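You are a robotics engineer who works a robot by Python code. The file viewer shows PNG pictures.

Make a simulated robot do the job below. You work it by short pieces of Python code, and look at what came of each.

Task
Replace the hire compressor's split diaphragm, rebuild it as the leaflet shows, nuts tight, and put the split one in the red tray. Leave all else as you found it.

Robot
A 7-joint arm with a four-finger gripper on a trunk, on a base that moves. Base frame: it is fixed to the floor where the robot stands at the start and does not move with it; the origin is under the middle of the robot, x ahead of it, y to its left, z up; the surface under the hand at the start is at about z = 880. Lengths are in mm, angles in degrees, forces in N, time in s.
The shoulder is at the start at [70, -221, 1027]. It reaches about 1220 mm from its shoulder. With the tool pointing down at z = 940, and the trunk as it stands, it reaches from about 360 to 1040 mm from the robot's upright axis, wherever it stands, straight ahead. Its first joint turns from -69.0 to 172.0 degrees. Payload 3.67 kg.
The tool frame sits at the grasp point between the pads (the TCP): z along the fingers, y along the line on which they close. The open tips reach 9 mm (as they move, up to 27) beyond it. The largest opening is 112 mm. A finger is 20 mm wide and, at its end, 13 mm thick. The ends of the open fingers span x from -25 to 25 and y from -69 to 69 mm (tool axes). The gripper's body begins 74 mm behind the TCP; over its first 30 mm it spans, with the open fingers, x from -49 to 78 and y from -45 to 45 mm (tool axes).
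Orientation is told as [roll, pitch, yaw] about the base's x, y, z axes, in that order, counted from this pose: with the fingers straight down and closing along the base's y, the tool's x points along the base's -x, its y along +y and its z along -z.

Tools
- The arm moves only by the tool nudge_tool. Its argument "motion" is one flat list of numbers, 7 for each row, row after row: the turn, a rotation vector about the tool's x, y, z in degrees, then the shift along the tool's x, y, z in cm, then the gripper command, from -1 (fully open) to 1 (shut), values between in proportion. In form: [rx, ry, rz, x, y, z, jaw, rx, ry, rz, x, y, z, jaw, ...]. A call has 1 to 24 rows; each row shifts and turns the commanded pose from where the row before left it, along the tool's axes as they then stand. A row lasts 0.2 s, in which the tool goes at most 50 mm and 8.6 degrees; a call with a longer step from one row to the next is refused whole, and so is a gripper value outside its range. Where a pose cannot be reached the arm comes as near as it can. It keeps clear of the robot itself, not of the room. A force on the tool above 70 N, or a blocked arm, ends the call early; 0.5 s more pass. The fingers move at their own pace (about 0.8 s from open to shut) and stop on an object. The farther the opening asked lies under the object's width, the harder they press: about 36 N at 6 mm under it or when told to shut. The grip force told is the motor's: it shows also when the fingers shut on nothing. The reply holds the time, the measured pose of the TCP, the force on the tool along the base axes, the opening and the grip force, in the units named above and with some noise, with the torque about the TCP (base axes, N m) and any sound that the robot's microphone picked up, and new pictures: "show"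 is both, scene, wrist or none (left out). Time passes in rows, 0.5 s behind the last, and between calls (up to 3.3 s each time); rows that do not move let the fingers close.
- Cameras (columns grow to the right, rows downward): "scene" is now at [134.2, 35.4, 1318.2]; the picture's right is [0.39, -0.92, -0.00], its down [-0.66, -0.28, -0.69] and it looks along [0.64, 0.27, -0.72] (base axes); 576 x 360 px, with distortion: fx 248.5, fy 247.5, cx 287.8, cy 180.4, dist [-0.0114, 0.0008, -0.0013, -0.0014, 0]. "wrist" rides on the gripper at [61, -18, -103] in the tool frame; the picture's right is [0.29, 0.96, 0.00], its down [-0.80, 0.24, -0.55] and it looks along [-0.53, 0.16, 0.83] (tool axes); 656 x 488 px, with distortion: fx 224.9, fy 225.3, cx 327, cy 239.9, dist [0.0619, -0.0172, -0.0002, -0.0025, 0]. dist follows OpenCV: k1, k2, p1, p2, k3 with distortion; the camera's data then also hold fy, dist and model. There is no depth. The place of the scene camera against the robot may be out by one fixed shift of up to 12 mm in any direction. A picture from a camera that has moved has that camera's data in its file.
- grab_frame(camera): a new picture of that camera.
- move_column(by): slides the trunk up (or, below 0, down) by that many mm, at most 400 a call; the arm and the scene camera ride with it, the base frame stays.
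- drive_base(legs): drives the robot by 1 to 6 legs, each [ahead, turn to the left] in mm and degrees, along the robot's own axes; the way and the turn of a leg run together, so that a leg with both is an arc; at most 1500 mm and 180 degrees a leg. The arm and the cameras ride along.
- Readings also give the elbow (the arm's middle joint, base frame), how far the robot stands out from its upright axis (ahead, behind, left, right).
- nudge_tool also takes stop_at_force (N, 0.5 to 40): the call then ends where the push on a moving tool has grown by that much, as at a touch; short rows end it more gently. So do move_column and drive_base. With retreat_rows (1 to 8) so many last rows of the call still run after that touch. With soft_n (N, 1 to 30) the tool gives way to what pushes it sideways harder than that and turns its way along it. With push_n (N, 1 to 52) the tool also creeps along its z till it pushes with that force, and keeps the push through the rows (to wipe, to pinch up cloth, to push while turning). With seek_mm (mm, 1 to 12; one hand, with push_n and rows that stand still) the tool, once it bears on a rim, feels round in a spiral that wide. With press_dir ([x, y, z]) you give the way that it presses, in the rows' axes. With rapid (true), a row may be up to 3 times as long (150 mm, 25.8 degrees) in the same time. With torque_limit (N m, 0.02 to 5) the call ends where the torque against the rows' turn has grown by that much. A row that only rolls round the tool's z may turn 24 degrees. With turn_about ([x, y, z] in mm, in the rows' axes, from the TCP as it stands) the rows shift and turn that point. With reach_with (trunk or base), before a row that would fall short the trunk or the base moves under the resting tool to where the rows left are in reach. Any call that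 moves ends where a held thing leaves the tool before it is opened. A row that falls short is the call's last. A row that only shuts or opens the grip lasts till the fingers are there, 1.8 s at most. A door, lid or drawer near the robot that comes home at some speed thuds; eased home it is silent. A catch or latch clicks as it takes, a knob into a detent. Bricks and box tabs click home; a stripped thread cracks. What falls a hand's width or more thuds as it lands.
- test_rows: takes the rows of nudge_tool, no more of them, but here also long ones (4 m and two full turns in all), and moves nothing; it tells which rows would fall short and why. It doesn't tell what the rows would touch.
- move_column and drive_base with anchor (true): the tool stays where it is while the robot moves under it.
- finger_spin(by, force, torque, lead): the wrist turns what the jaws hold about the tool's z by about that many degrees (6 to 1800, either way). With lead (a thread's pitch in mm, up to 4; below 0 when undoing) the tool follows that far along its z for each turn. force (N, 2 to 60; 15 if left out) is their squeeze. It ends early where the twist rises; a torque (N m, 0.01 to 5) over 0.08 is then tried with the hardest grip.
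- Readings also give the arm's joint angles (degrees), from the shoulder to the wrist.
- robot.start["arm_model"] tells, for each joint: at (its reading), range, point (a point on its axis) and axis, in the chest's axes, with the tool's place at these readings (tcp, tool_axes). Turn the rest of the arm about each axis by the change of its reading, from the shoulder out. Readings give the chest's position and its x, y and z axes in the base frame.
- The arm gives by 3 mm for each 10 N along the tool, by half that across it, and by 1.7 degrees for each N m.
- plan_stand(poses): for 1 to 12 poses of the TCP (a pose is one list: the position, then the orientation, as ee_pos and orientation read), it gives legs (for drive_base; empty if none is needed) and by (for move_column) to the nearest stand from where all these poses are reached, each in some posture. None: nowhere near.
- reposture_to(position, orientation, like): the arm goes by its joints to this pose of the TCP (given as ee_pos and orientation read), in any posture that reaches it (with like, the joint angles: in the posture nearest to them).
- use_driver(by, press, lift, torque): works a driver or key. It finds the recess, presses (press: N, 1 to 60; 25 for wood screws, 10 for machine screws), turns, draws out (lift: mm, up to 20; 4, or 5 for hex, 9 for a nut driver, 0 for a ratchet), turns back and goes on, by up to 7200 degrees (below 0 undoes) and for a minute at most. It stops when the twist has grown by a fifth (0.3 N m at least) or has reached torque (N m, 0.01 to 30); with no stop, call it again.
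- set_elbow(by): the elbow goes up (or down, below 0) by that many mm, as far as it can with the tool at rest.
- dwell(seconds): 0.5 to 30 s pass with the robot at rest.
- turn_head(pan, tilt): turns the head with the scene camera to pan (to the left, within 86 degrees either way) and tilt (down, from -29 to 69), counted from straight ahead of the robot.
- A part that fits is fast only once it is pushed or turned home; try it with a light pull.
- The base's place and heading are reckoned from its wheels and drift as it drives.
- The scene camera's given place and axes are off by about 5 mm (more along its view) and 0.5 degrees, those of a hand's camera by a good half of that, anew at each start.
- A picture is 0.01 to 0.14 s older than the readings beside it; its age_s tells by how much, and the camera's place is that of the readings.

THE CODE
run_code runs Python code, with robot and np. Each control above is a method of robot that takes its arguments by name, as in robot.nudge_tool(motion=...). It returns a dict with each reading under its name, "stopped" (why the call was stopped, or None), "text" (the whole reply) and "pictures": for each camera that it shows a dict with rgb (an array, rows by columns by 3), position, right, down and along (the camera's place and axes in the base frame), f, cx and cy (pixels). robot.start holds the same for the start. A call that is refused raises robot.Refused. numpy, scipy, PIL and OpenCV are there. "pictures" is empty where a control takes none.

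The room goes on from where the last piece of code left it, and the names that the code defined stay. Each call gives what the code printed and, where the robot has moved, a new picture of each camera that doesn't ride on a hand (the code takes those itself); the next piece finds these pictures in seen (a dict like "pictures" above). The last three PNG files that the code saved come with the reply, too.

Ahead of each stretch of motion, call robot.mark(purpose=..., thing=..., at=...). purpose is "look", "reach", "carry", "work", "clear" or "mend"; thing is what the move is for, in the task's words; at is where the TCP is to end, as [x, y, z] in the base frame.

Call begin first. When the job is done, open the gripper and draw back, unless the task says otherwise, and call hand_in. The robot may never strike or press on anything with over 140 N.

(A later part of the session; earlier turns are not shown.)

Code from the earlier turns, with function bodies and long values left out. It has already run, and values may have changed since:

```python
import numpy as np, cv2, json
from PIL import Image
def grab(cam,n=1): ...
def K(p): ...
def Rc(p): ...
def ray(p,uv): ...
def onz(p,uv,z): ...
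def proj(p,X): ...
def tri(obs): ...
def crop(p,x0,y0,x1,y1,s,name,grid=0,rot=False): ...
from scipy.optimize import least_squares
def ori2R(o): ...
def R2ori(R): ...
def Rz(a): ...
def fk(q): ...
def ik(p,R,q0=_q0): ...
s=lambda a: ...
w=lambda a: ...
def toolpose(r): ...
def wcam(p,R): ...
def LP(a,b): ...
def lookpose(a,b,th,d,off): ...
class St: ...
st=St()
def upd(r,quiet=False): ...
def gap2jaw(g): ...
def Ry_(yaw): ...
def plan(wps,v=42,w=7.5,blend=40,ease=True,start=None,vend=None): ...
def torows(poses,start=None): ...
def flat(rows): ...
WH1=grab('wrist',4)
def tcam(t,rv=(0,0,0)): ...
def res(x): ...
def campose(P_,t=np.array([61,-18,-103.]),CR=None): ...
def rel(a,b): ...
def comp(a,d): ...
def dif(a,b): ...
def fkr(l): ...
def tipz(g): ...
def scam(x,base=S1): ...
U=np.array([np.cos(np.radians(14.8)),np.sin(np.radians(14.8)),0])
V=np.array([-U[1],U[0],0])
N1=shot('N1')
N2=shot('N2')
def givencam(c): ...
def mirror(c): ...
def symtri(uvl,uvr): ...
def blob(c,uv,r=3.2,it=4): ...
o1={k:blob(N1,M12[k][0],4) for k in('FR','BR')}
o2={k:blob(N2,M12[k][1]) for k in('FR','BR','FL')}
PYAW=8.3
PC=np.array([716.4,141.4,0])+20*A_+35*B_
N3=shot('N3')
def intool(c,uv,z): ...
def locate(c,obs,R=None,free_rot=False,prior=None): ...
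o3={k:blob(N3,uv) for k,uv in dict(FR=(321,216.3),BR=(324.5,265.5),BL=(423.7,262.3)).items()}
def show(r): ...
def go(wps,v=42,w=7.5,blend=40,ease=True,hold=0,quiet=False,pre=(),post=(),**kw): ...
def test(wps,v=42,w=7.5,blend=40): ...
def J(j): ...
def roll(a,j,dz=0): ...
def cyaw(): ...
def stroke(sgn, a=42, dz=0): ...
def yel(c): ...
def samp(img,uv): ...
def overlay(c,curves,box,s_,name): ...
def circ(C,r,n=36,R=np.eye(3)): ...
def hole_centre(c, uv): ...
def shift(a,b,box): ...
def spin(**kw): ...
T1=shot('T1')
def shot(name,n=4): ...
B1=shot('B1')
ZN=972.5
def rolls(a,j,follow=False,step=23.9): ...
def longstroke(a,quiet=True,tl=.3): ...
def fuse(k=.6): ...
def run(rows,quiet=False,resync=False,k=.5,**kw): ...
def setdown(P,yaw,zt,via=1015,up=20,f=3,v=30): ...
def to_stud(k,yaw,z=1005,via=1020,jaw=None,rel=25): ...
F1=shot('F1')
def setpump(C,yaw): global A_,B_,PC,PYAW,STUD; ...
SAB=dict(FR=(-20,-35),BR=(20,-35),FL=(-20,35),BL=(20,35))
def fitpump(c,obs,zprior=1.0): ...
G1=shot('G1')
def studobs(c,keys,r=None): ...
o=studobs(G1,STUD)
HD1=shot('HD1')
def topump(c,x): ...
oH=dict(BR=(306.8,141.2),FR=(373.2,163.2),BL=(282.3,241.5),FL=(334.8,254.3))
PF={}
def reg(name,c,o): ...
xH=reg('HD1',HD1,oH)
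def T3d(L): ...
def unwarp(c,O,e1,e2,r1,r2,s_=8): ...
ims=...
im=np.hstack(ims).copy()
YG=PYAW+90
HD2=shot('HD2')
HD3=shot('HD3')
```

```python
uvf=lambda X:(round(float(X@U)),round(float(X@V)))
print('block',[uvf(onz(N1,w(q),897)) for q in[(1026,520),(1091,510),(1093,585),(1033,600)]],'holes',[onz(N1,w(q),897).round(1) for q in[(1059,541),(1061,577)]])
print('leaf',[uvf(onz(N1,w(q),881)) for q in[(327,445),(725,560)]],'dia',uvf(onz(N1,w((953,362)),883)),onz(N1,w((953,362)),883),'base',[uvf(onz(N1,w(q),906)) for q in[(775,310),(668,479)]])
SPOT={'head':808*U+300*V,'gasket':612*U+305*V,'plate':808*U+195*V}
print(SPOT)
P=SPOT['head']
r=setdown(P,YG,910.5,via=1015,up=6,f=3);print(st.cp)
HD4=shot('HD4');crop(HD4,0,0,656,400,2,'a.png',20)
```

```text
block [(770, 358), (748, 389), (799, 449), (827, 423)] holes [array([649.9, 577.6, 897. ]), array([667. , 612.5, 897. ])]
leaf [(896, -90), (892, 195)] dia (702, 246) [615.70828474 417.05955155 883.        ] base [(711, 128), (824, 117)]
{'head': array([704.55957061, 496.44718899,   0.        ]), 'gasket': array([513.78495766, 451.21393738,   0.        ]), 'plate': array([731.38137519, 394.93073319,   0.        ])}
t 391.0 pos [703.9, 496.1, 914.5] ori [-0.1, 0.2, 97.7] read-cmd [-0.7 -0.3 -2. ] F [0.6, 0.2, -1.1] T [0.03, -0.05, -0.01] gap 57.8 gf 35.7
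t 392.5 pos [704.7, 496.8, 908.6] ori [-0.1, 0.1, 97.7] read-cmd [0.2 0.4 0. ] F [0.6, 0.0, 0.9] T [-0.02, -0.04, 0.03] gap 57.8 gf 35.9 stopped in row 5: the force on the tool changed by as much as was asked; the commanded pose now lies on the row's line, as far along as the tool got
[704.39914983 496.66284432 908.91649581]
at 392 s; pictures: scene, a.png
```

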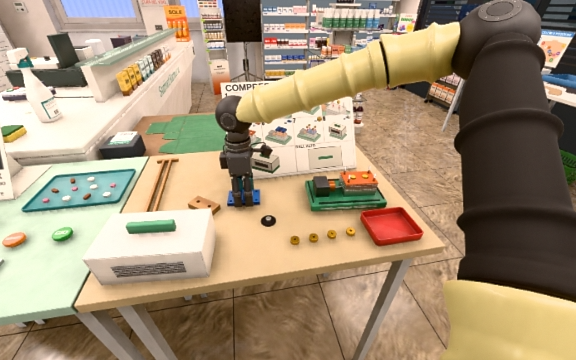

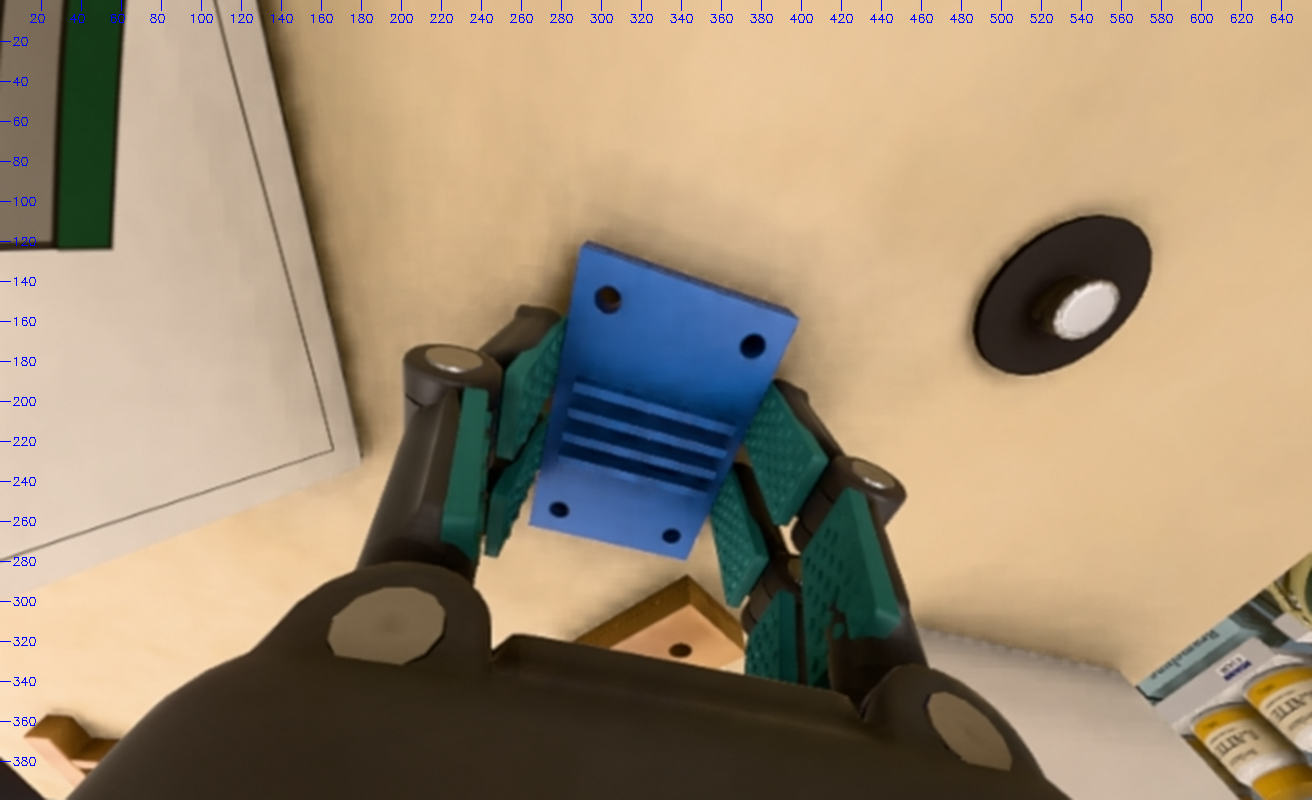

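```python
HEAD_DOWN=st.cp.copy()
robot.mark(purpose='reach',thing='orange gasket',at=[PC[0],PC[1],972])
p=st.cp.copy()
r=go([((p[0],p[1],1018),None),(PC+[0,0,1022],Ry_(YG)),(PC+[0,0,1003],Ry_(YG))],v=38,blend=25,pre=[J(gap2jaw(68))])
GK1=shot('GK1');crop(GK1,230,80,430,300,6,'a.png',10)
```

```text
t 396.1 pos [732.5, 177.5, 1003.2] ori [-0.1, 0.1, 97.7] read-cmd [0.8 0.5 0.2] F [-0.6, 0.1, 0.0] T [0.0, 0.02, -0.01] gap 67.5 gf 0.1
at 396 s; pictures: scene, a.png
```

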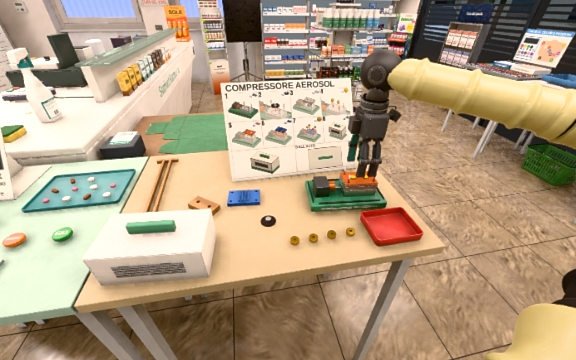

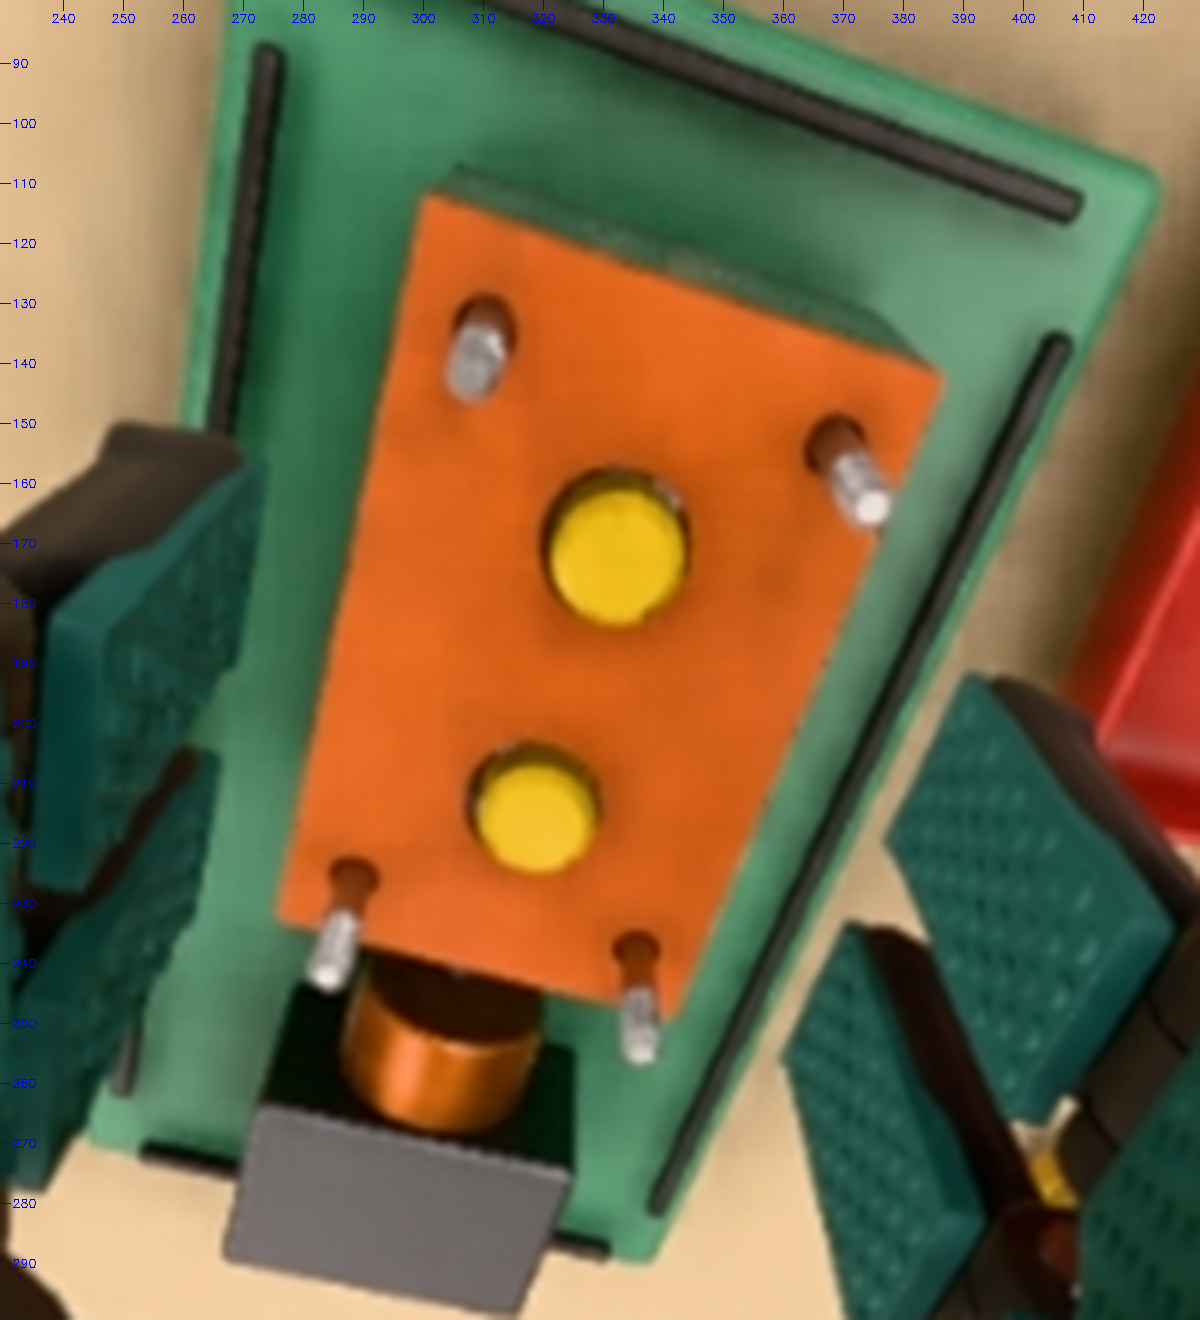

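```python
from scipy.ndimage import map_coordinates, gaussian_filter
xG=reg('GK1',GK1,dict(BR=(308.2,141.6),FR=(374.7,163.6),BL=(283.9,241.6),FL=(336.3,254.3)))
reg('HD2',HD2,dict(BR=(302.4,155.8),FR=(380.0,179.2),BL=(276.0,265.2),FL=(335.8,278.0)))
REF=PF['GK1']
PATCH=[((274,90),909,8),((408,113.5),909,8),((405.5,137.5),909,7),((249.8,260),909,6),((339.3,280),909,6),((267.5,289),942,6),((315,298.5),942,6),((254.5,271.5),909,5),((329,288),909,5),((289,67),909,8),((421,110),905,7)]
PX=[onz(REF,uv,z) for uv,z,_ in PATCH];print(np.round(PX,1))
gray=lambda c:cv2.cvtColor(c['rgb'],cv2.COLOR_RGB2GRAY).astype(np.float32)
def track(c,x0=None,use=None,verbose=True,ref=None,patches=None,thr=.9):
    ref=ref or REF;patches=patches or PATCH
    x=np.array([PC[0],PC[1],0,PYAW]) if x0 is None else np.array(x0,float);G=gray(c);GR=gray(ref)
    for it in range(3):
        cp_=topump(c,x);obs=[];ids=[]
        for i,(uv,z,h) in enumerate(patches):
            if use is not None and i not in use: continue
            m=8 if it==0 else 3;u0,v0=int(round(uv[0])),int(round(uv[1]))
            vs,us=np.mgrid[v0-h-m:v0+h+m+.01:.25,u0-h-m:u0+h+m+.01:.25]
            xn=cv2.undistortPoints(np.stack([us,vs],-1).reshape(-1,1,2),K(ref),np.array(ref['dist'],float))[:,0]
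            d=np.c_[xn,np.ones(len(xn))]@Rc(ref).T;X=ref['position']+d*((z-ref['position'][2])/d[:,2:3])
            q=proj(cp_,X).reshape(*us.shape,2).astype(np.float32)
            Wn=cv2.remap(G,q[...,0],q[...,1],cv2.INTER_CUBIC);Tm=cv2.remap(GR,us.astype(np.float32),vs.astype(np.float32),cv2.INTER_CUBIC)[4*m:-4*m,4*m:-4*m]
            S=cv2.matchTemplate(Wn,Tm,cv2.TM_CCOEFF_NORMED);_,mx,_,(a,b)=cv2.minMaxLoc(S)
            if mx<thr or not(0<a<S.shape[1]-1 and 0<b<S.shape[0]-1): continue
            da=.5*(S[b,a-1]-S[b,a+1])/(S[b,a-1]-2*S[b,a]+S[b,a+1]);db=.5*(S[b-1,a]-S[b+1,a])/(S[b-1,a]-2*S[b,a]+S[b+1,a])
            sh=np.array([a+da,b+db])/4-m
            obs.append((onz(ref,(u0,v0),z),proj(cp_,onz(ref,np.array([u0,v0])+sh,z))[0]));ids.append(i)
        f=lambda y:np.concatenate([proj(topump(c,y),X)[0]-uv for X,uv in obs])
        s_=least_squares(f,x,loss='soft_l1',f_scale=.3);x=s_.x
    if verbose: print('track',x.round(2),ids,'rms',np.sqrt(np.mean(s_.fun**2)).round(2))
    return x
for n,c in(('HD1',HD1),('HD2',HD2),('HD3',HD3)): print(n,end=' ');track(c)
def edgefit(c,model,x0,chan,search=2.5,prior=None,it=4,sign=0,verbose=True):
    """model(x)-> list of polylines (N,3). Fits to the strongest gradient of chan along the normals."""
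    x=np.array(x0,float);I=gaussian_filter(chan.astype(float),.4);ts=np.arange(-search,search+.01,.1)
    for k in range(it):
        tg=[];nn=[];ok=[]
        for L in model(x):
            uv=proj(c,L);t=np.gradient(uv,axis=0);n=np.c_[t[:,1],-t[:,0]];n/=np.linalg.norm(n,axis=1)[:,None]
            def sm(o): q=uv[:,None]+n[:,None]*(ts+o)[None,:,None];return map_coordinates(I,[q[...,1],q[...,0]],order=3,mode='nearest')
            g=sm(.5)-sm(-.5);g=np.abs(g) if sign==0 else g*sign;j=g.argmax(1)
            tg.append(uv+n*ts[j][:,None]);nn.append(n);ok.append((j>0)&(j<len(ts)-1)&(g.max(1)>.3*np.median(g.max(1))))
        tg,nn,ok=np.concatenate(tg),np.concatenate(nn),np.concatenate(ok)
        def f(y):
            e=(((proj(c,np.concatenate(model(y)))-tg)*nn).sum(1))[ok]
            return e if prior is None else np.r_[e,(y-np.array(x0))/np.array(prior)*.3]
        s_=least_squares(f,x,loss='soft_l1',f_scale=.3);x=s_.x
    if verbose: print('edge',x.round(2),'n',ok.sum(),'mad',np.median(np.abs(s_.fun)).round(2))
    return x
def seg(a,b,n=30): return np.array(a)+np.linspace(0,1,n)[:,None]*(np.array(b,float)-np.array(a))
def rectmodel(x,ha=29,hb=45,m=4,dz=0):
    R=Rz(x[3]);C=np.array([x[0],x[1],x[2]])
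    return [seg(a,b)@R.T+C for a,b in[((-ha+m,-hb,-dz),(ha-m,-hb,-dz)),((ha,-hb+m,0),(ha,hb-m,0)),((12,hb,0),(-12,hb,0)),((-ha,hb-m,0),(-ha,-hb+m,0))]]
def chan(c,w_): return c['rgb'].astype(float)@np.array(w_,float)
xg=edgefit(REF,lambda x:rectmodel(x,dz=3.5),[0,0,950,0],chan(REF,(1,-.3,-.3)))
xh=edgefit(PF['HD1'],lambda x:rectmodel(x)[1:],[0,0,962,0],chan(PF['HD1'],(-.3,-.5,1)))
for uv in[(332.3,172.3),(318.8,215.8)]:
    X=onz(REF,uv,955);print(X);edgefit(REF,lambda x:[circ([x[0],x[1],955],x[2])],[X[0],X[1],8],chan(REF,(.3,1,0)),search=1.5)
for uv in[(310,134),(368.8,153.7),(288,225.5),(335.5,238)]: print([onz(REF,uv,z).round(1) for z in (949,951)])
```

```text
GK1 pump [731.56 176.49  -1.12   7.2 ] was [731.67 177.02] 7.55 res [ 0.1  -0.13 -0.23 -0.    0.09 -0.1   0.07  0.29]
HD2 pump [ 7.3196e+02  1.7737e+02 -5.9000e-01  7.4200e+00] was [731.67 177.02] 7.55 res [-0.23 -0.6  -0.23  0.6   0.44 -0.33  0.18  0.4 ]
[[ 53.2 -48.  909. ]
 [-46.6 -63.8 909. ]
 [-52.9 -48.5 909. ]
 [ 52.6 116.  909. ]
 [-53.  115.3 909. ]
 [ 25.  119.4 942. ]
 [-25.3 118.8 942. ]
 [ 45.4 131.5 909. ]
 [-45.2 131.7 909. ]
 [ 45.4 -63.9 909. ]
 [-56.3 -68.7 905. ]]
HD1 track [731.9  176.85  -1.1    7.29] [0, 1, 2, 4, 5, 6, 7, 8, 9, 10] rms 0.11
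HD2 track [ 7.3214e+02  1.7727e+02 -4.8000e-01  7.2700e+00] [0, 1, 2, 4, 5, 6, 7, 8, 9, 10] rms 0.12
HD3 track [7.3220e+02 1.7753e+02 9.0000e-02 7.2500e+00] [0, 1, 2, 5, 6, 8, 9, 10] rms 0.11
edge [1.5000e-01 1.0000e-02 9.4979e+02 2.1000e-01] n 120 mad 0.1
edge [ 4.0000e-02  1.5000e-01  9.6161e+02 -1.0000e-02] n 90 mad 0.1
[ 1.00229258e-01 -1.79492860e+01  9.55000000e+02]
edge [ 1.000e-02 -1.778e+01  7.330e+00] n 37 mad 0.2
[-2.50590210e-01  1.63779789e+01  9.55000000e+02]
edge [-0.35 16.62  7.36] n 37 mad 0.1
[array([ 20.5, -35. , 949. ]), array([ 20.5, -35.3, 951. ])]
[array([-20.2, -35.2, 949. ]), array([-19.7, -35.5, 951. ])]
[array([ 20.4,  35.3, 949. ]), array([ 20.4,  34.1, 951. ])]
[array([-20.2,  35.3, 949. ]), array([-19.7,  34.1, 951. ])]
at 396 s; pictures: none, as the robot has not moved
```

```python
def sync(x):
    """take a pump fit made in the present picture as the truth"""
    setpump(x[:2],x[3]);st.cp[2]-=x[2]
setpump(xG[:2],7.3);st.cp[2]-=xG[2];YG=PYAW+90
robot.mark(purpose='reach',thing='valve plate with its valves and gasket',at=[PC[0],PC[1],961])
r=go([(PC+[0,0,961],Ry_(YG),gap2jaw(68))],v=12)
VP0=shot('VP0');x=track(VP0);print(st.cp)
crop(VP0,200,80,460,330,5,'a.png',10)
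```

```text
t 397.6 pos [731.4, 175.5, 961.6] ori [-0.1, 0.1, 97.7] read-cmd [-0.2 -1.   0.6] F [-0.6, 0.0, -0.6] T [0.0, 0.01, -0.02] gap 67.5 gf 0.2
track [731.68 177.36  -0.89   7.21] [0, 1, 2, 4, 8, 9, 10] rms 0.15
[731.38053903 176.20028525 961.31881392]
at 398 s; pictures: scene, a.png
```

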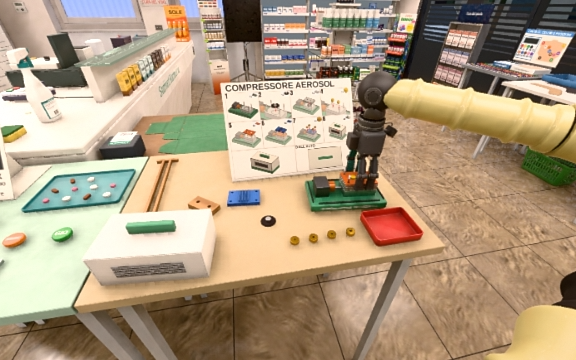

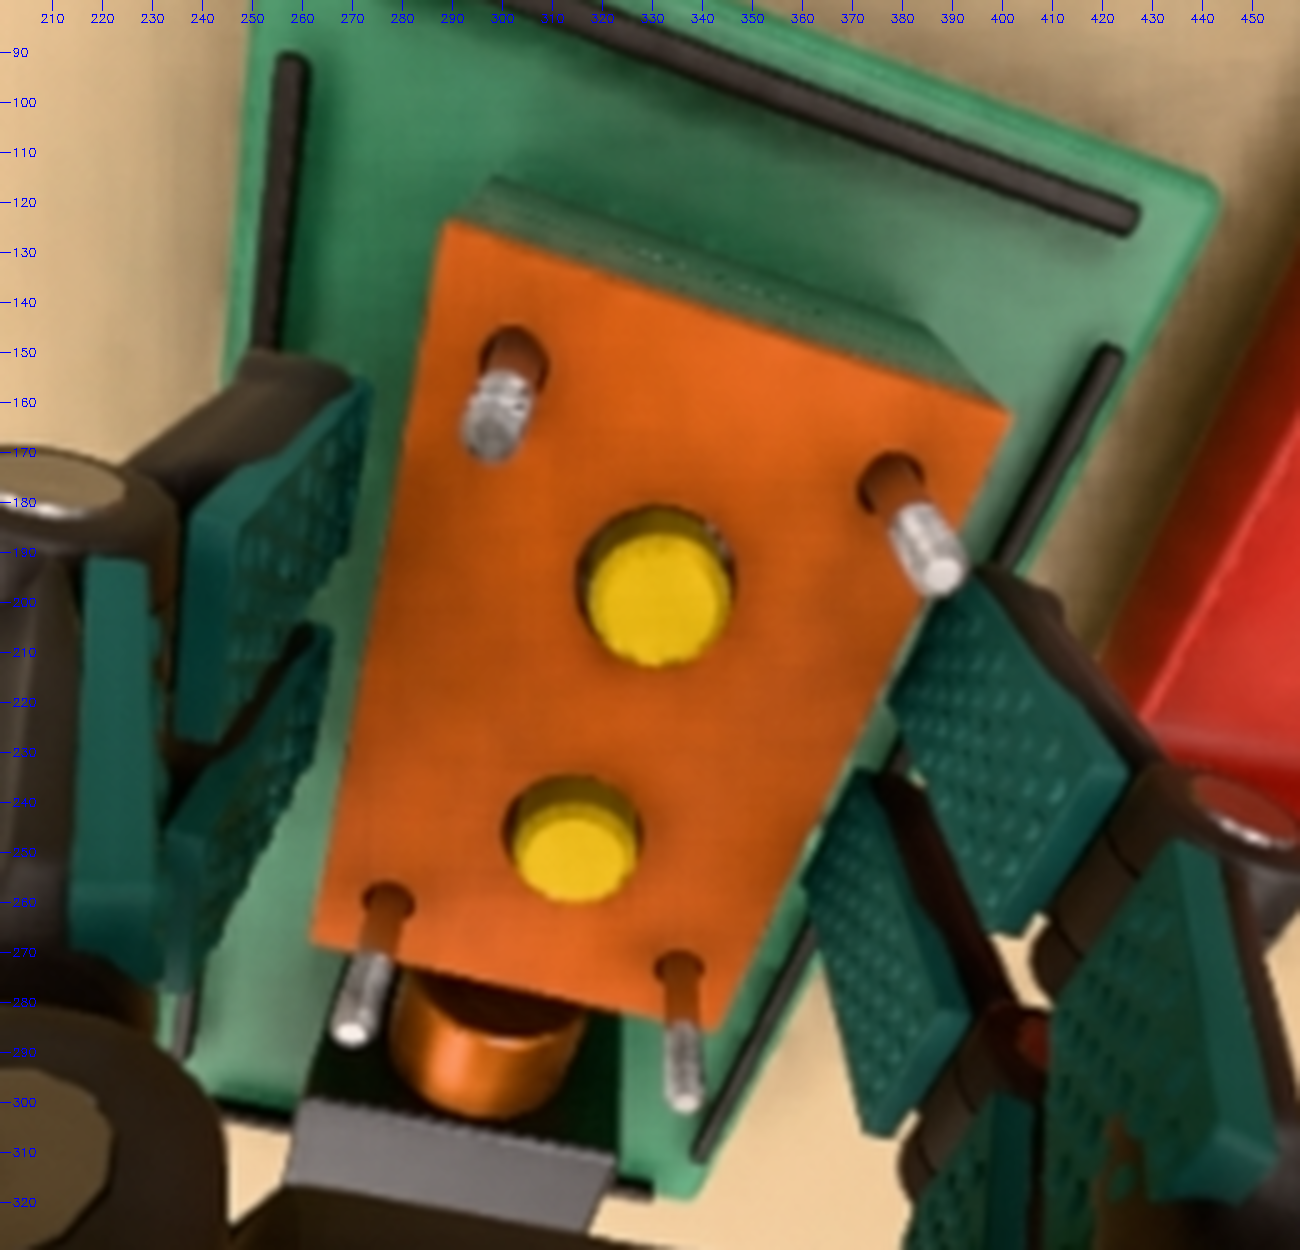

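```python
sync(x);PYAW=7.3;setpump(PC,PYAW)
JP=gap2jaw(50)
r=go([(PC+[0,0,960],Ry_(YG),gap2jaw(66))],post=[J(JP),J(JP),J(JP)])
VP1=shot('VP1');x1=track(VP1)
robot.mark(purpose='carry',thing='valve plate with its valves and gasket',at=(SPOT['plate']+[0,0,913]).tolist())
r=go([(st.cp+[0,0,12],None)],v=3,ease=False,stop_at_force=8,hold=3)
VP2=shot('VP2');crop(VP2,240,90,440,320,6,'a.png',10)
crop(grab('scene',4),320,140,400,215,12,'b.png',10)
```

```text
t 398.7 pos [731.3, 175.7, 958.7] ori [0.0, 0.0, 97.2] read-cmd [-0.4 -1.7 -1.3] F [0.4, 0.8, -0.4] T [-0.1, 0.07, -0.01] gap 57.8 gf 28.6 mean force: [0.32, 0.49, 0.28]
track [ 7.3152e+02  1.7672e+02 -2.0000e-02  7.2000e+00] [0, 1, 2, 4, 8, 9, 10] rms 0.18
t 400.3 pos [731.8, 178.5, 969.6] ori [0.0, 0.1, 97.3] read-cmd [ 0.4  1.4 -1.6] F [-0.1, -1.0, -2.3] T [-0.06, -0.01, 0.01] gap 57.8 gf 29.1 mean force: [-0.55, -0.15, -2.1]
at 400 s; pictures: scene, a.png, b.png
```

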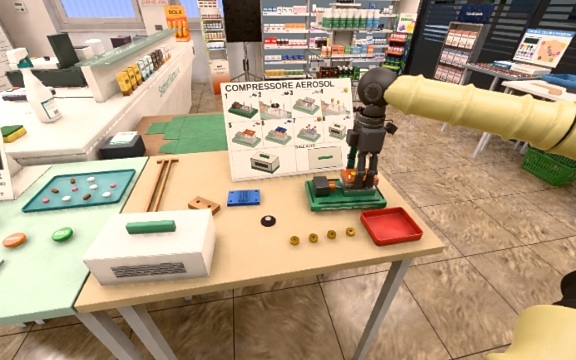

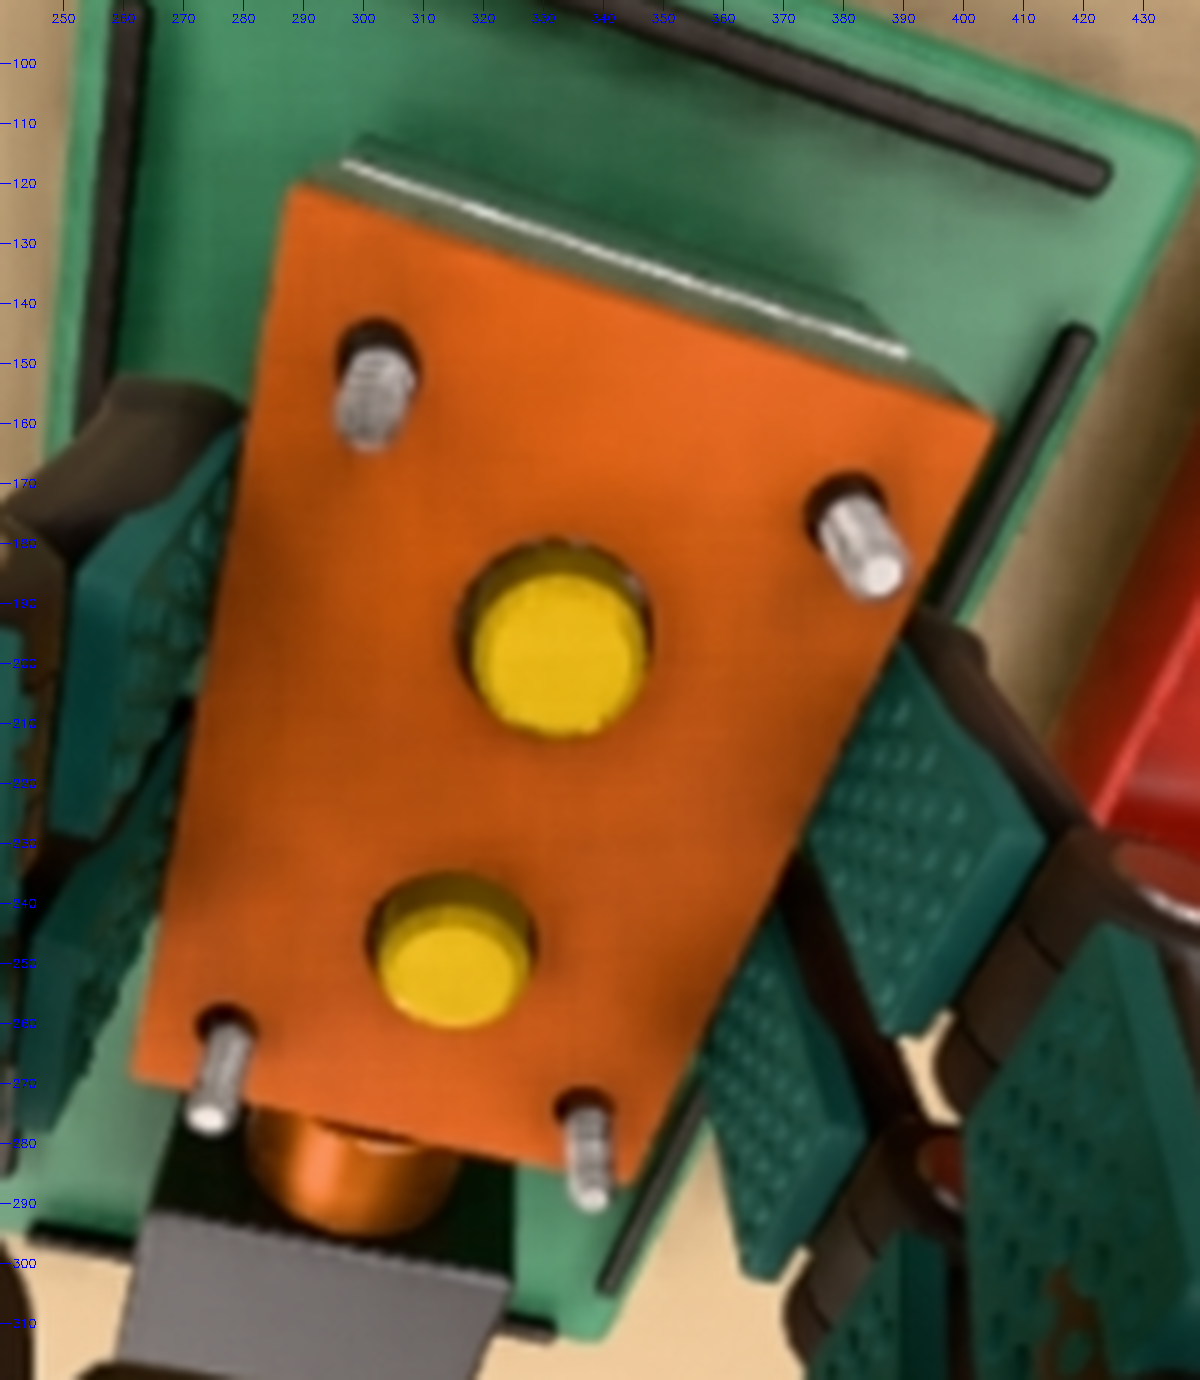

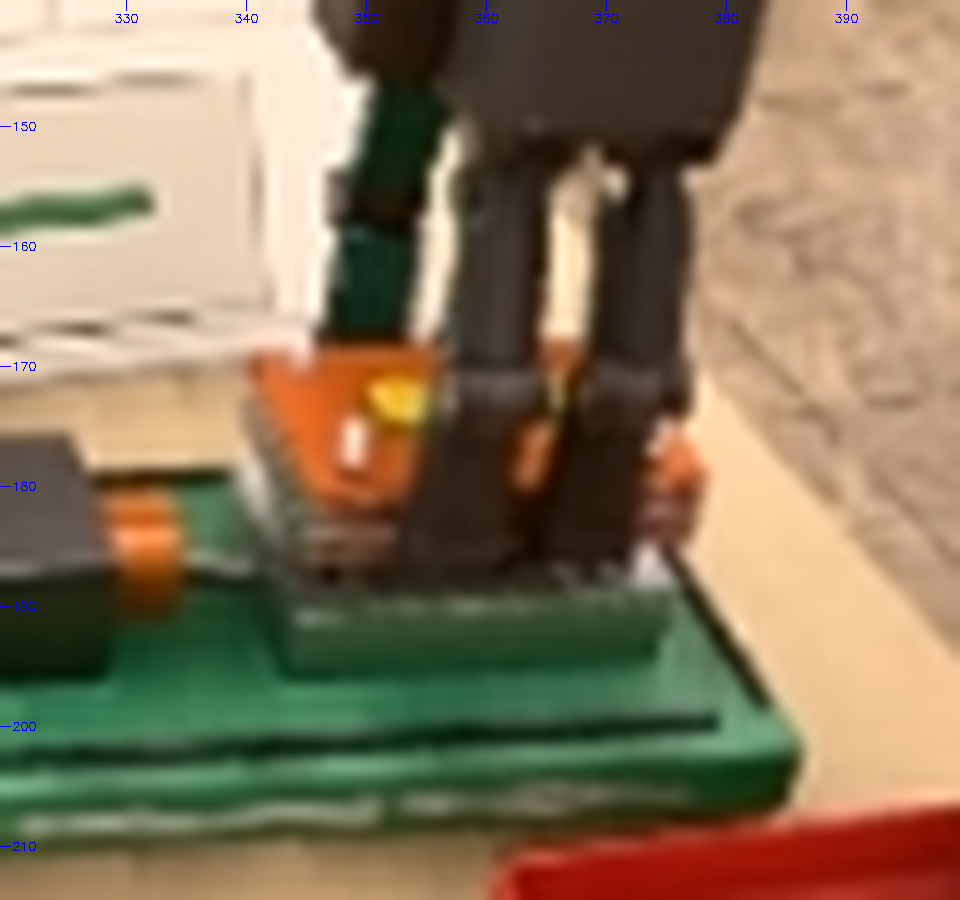

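```python
r=go([((st.cp[0],st.cp[1],1012),None)],v=6,ease=False,stop_at_force=8)
VP3=shot('VP3');x3=track(VP3);print(st.cp)
if not r['stopped']:
    P=SPOT['plate']
    Rn=Ry_(YG)
    r=go([(st.cp+[0,0,14],None),((P[0],P[1],1024),Rn),((P[0],P[1],920),Rn)],v=24,blend=25)
    r=go([((P[0],P[1],906),Rn)],v=2,ease=False,stop_at_force=4);print(st.cp)
    VP4=shot('VP4');crop(VP4,0,0,656,400,2,'a.png',20)
    crop(grab('scene',4),250,140,400,230,9,'b.png',10)
```

```text
t 402.4 pos [732.1, 177.4, 1012.0] ori [-0.1, 0.1, 97.2] read-cmd [ 0.3 -0.2  0. ] F [0.2, 0.4, -2.7] T [0.01, -0.01, 0.01] gap 57.8 gf 29.1
track [ 7.3200e+02  1.7713e+02 -1.3000e-01  7.2400e+00] [0, 1, 2, 5, 6, 8, 9, 10] rms 0.18
[ 731.91722126  177.57177976 1011.69651537]
t 406.0 pos [729.9, 394.1, 920.0] ori [-0.1, 0.1, 97.2] read-cmd [-1.5 -0.8 -0. ] F [-0.5, -0.5, -3.3] T [0.01, -0.02, 0.01] gap 57.8 gf 29.5
t 408.1 pos [732.4, 395.0, 908.6] ori [0.0, 0.0, 97.2] read-cmd [1.2 0.1 0.1] F [-0.5, 0.2, -1.6] T [0.03, 0.05, 0.01] gap 57.8 gf 29.2 stopped in row 7: the force on the tool changed by as much as was asked; the commanded pose now lies on the row's line, as far along as the tool got
[731.89487615 394.74916621 908.64948978]
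at 408 s; pictures: scene, a.png, b.png
```

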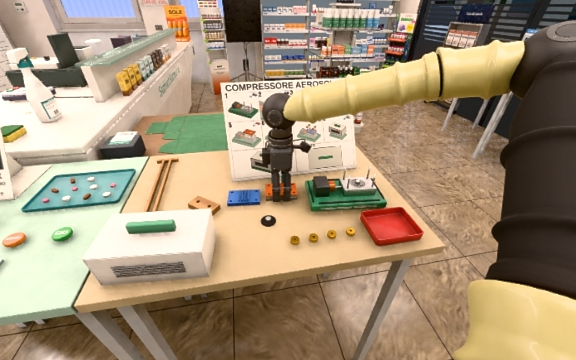

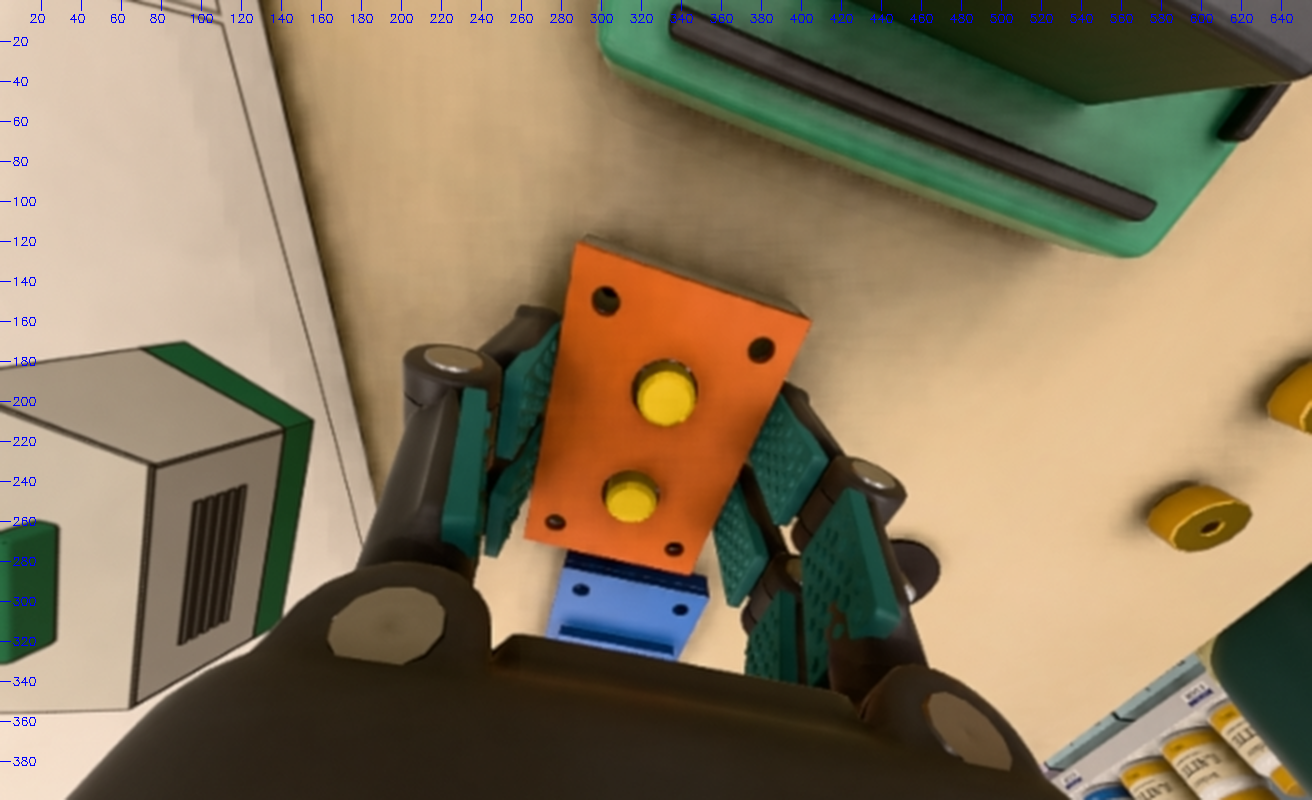

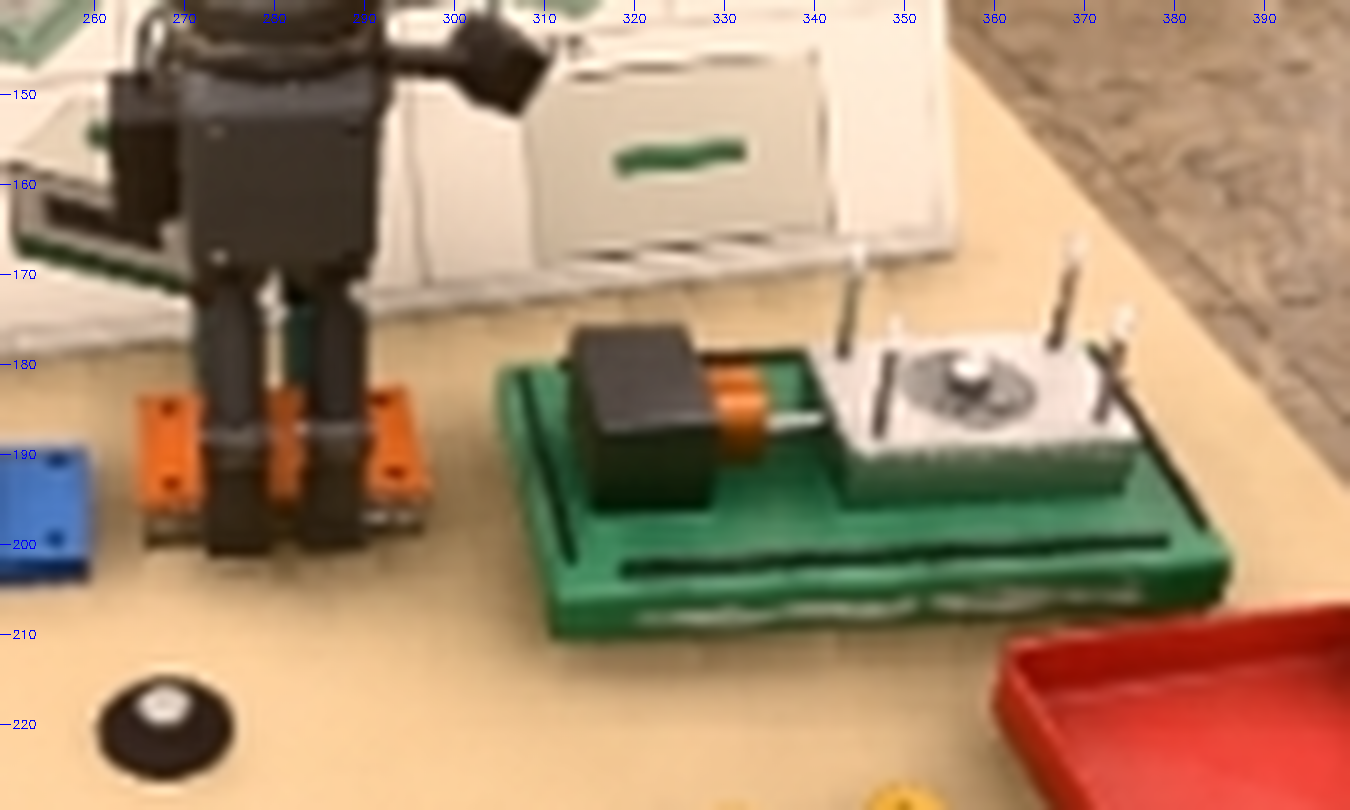

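```python
r=run([[0,0,0,0,0,.06,JP],J(JP)],quiet=True)
PLATE_DOWN=st.cp.copy();VP5=shot('VP5')
robot.mark(purpose='reach',thing='split diaphragm',at=[PC[0],PC[1],961])
p=st.cp.copy()
r=go([((p[0],p[1],1018),None,gap2jaw(68)),(PC+[0,0,1022],Ry_(YG),gap2jaw(40)),(PC+[0,0,992],Ry_(YG))],v=38,blend=25,pre=[J(gap2jaw(68))])
D1=shot('D1');xD=track(D1);crop(D1,240,90,440,300,6,'a.png',10)
```

```text
t 411.9 pos [731.5, 177.5, 992.0] ori [-0.1, 0.0, 97.4] read-cmd [-0.2  0.1  0. ] F [-0.4, 1.1, 1.0] T [-0.01, 0.0, 0.01] gap 40.1 gf 0.0
track [ 7.3115e+02  1.7805e+02 -6.3000e-01  7.2500e+00] [0, 1, 2, 4, 6, 8, 9, 10] rms 0.19
at 412 s; pictures: scene, a.png
```

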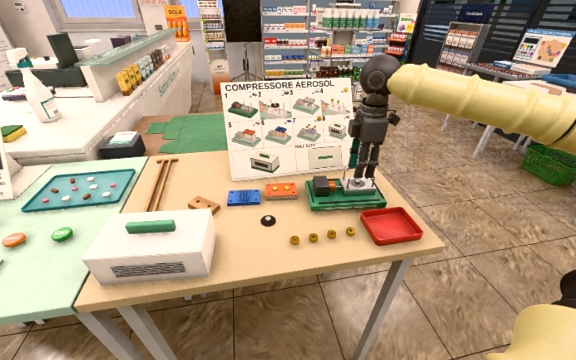

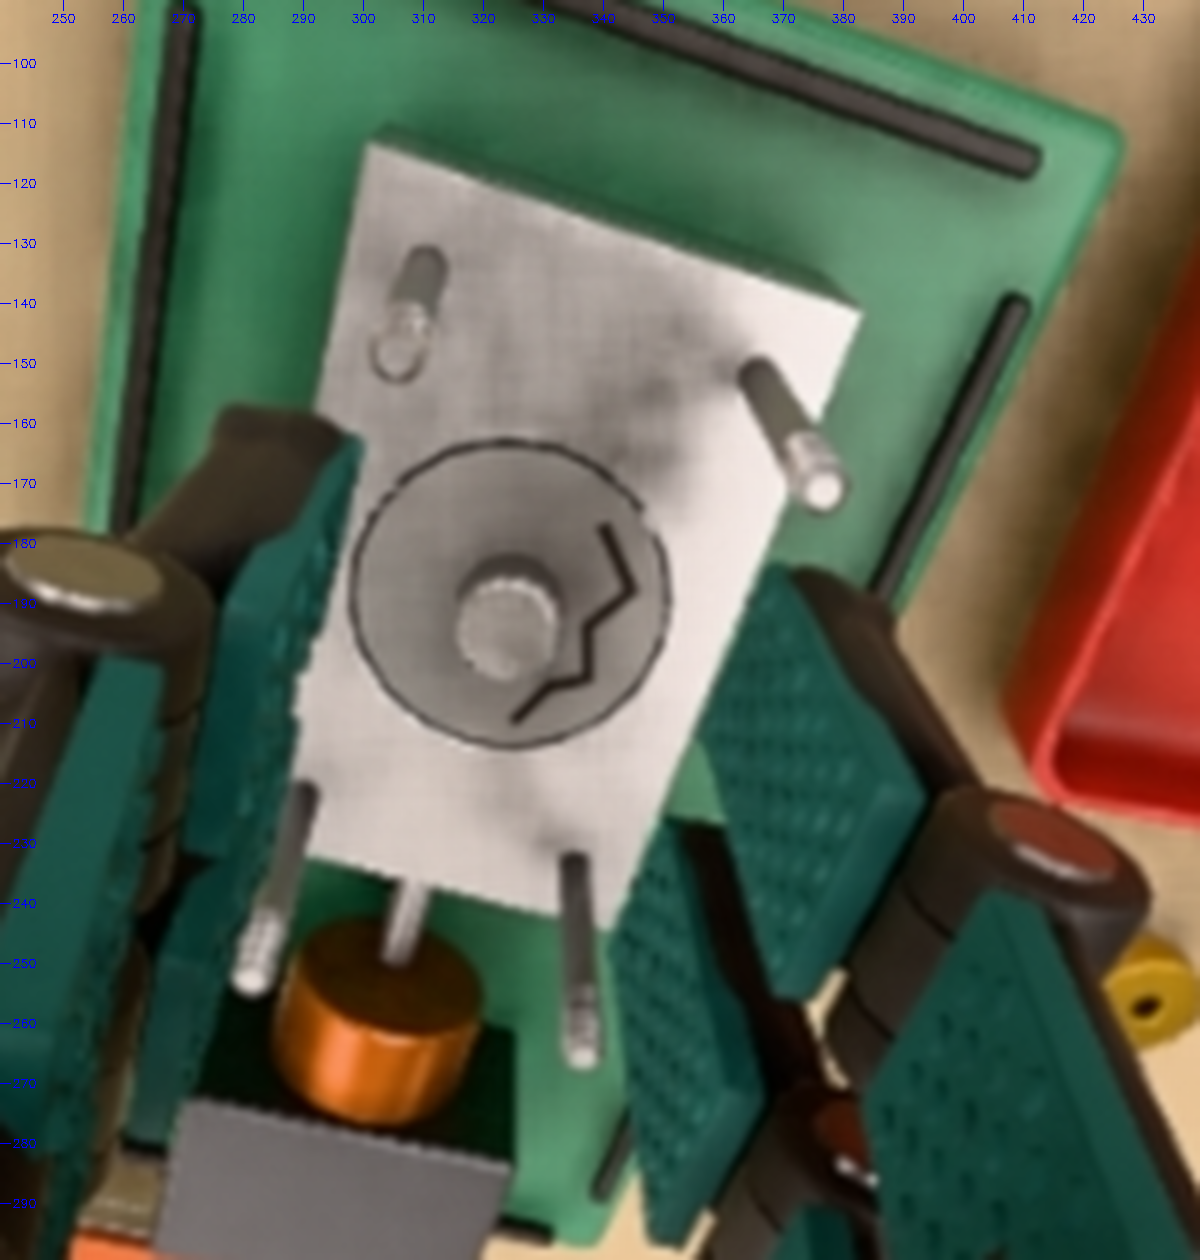

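```python
PD=topump(D1,xD);lum=lambda c:chan(c,(.33,.33,.33))
xb=edgefit(PD,lambda x:[L for i,L in enumerate(rectmodel(x)) if i in(0,3)]+[rectmodel(x)[1][:8]]+[rectmodel(x)[2]],[0,0,930,0],chan(PD,(1,0,0)))
ZB=930.
xr=edgefit(PD,lambda x:[circ([x[0],x[1],ZB],x[2])],[0,0,21],lum(PD),search=2,sign=1)
xr=edgefit(PD,lambda x:[circ([x[0],x[1],ZB],x[2])],[0,0,20],lum(PD),search=2,sign=-1)
for z in(938,940,942): print(z,onz(PD,(324,194),z).round(2),np.linalg.norm(onz(PD,(315.5,194),z)-onz(PD,(332.5,194),z)))
print('studs',[ (proj(PD,[*SAB[k],ZN])[0]).round(1) for k in SAB])
# new diaphragm, seen twice earlier
for c,uv in((HD4,(1086/2-.25,309/2-.25)),(N1,(961/2-.25,369/2-.25))):print(onz(c,uv,893))
print(tri([(HD4,np.array((542.8,154.3))),(N1,np.array((480.3,184.3)))]))
xn=edgefit(HD4,lambda x:[circ([x[0],x[1],882],x[2])],[616,417,20],lum(HD4),search=5)
crop(HD4,475,95,590,200,8,'a.png',10)
print('tray',[onz(WH1,w(q),900).round() for q in[(940,62),(1110,108),(968,350)]],[onz(T1,w(q),900).round() for q in[(815,215),(1210,490),(815,540)]])
```

```text
edge [-3.5000e-01 -2.0000e-02  9.2919e+02  3.7000e-01] n 94 mad 0.1
edge [-0.16 -0.53 19.51] n 36 mad 0.1
edge [-0.19 -0.41 20.87] n 37 mad 0.1
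938 [ 1.90e-01 -5.30e-01  9.38e+02] 12.660175829531825
940 [ 4.00e-01 -1.32e+00  9.40e+02] 12.50067414565629
942 [ 6.10e-01 -2.11e+00  9.42e+02] 12.34117246178076
studs [array([376.3, 171.3]), array([305.4, 148.5]), array([336.4, 265.3]), array([281. , 252.3])]
[619.71314075 418.89807053 893.        ]
[616.70885909 416.78417776 893.        ]
(array([616.64531081, 418.67020124, 890.17768862]), [array([0.3, 0.7]), array([-0.4,  0. ])])
edge [617.89 418.89  20.43] n 37 mad 0.45
tray [array([661.,  66., 900.]), array([575.,  46., 900.]), array([547., 160., 900.])] [array([641., 180., 900.]), array([569.,  40., 900.]), array([543., 157., 900.])]
at 412 s; pictures: a.png
```

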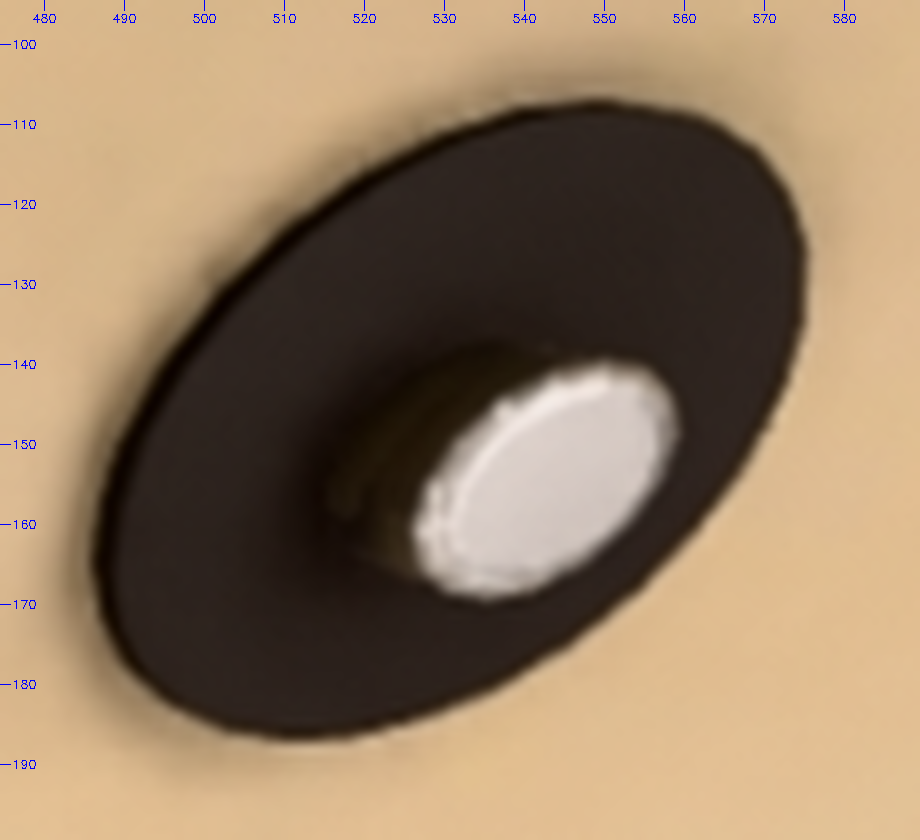

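```python
sync(xD);setpump(PC,7.3)
r=go([(PC+[0,0,963],Ry_(YG),gap2jaw(20))],v=12)
r=go([(PC+[0,0,958],Ry_(YG),gap2jaw(20))],v=2.5,ease=False,stop_at_force=4)
JD=gap2jaw(5)
r=run([J(JD),J(JD),J(JD)])
D2=shot('D2');xD2=track(D2);print(st.cp);crop(D2,250,110,430,300,6,'a.png',10)
TRAY=np.array([605,113,0.])
robot.mark(purpose='carry',thing='split diaphragm',at=[605,113,915])
r=go([(st.cp+[0,0,10],None)],v=3,ease=False,stop_at_force=8)
D3=shot('D3');crop(D3,250,110,430,300,6,'b.png',10)
```

```text
t 413.6 pos [732.6, 177.6, 961.8] ori [0.2, -0.1, 97.5] read-cmd [ 1.5 -0.4 -1.2] F [0.3, -0.1, 0.5] T [0.0, 0.0, -0.01] gap 19.6 gf 0.0
t 414.4 pos [730.8, 177.0, 957.5] ori [0.1, -0.1, 97.5] read-cmd [-0.3 -1.  -0.5] F [0.3, 0.5, 0.5] T [0.02, -0.05, 0.01] gap 19.6 gf 0.1
t 415.5 pos [731.5, 179.0, 957.8] ori [-0.3, -0.1, 97.3] read-cmd [0.7 1.3 0. ] F [-0.5, 0.7, -0.1] T [-0.01, -0.04, 0.02] gap 8.9 gf 20.6 mean force: [0.32, -0.22, -0.03]
track [ 7.3188e+02  1.7729e+02 -4.0000e-01  7.1400e+00] [0, 1, 2, 8, 9, 10] rms 0.22
[730.95208861 178.06473196 958.03665797]
t 416.8 pos [730.9, 177.6, 968.7] ori [-0.3, -0.1, 97.3] read-cmd [-0.1 -0.5  0.7] F [0.7, -0.8, 0.9] T [-0.01, 0.01, -0.01] gap 8.9 gf 20.4
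at 417 s; pictures: scene, a.png, b.png
```

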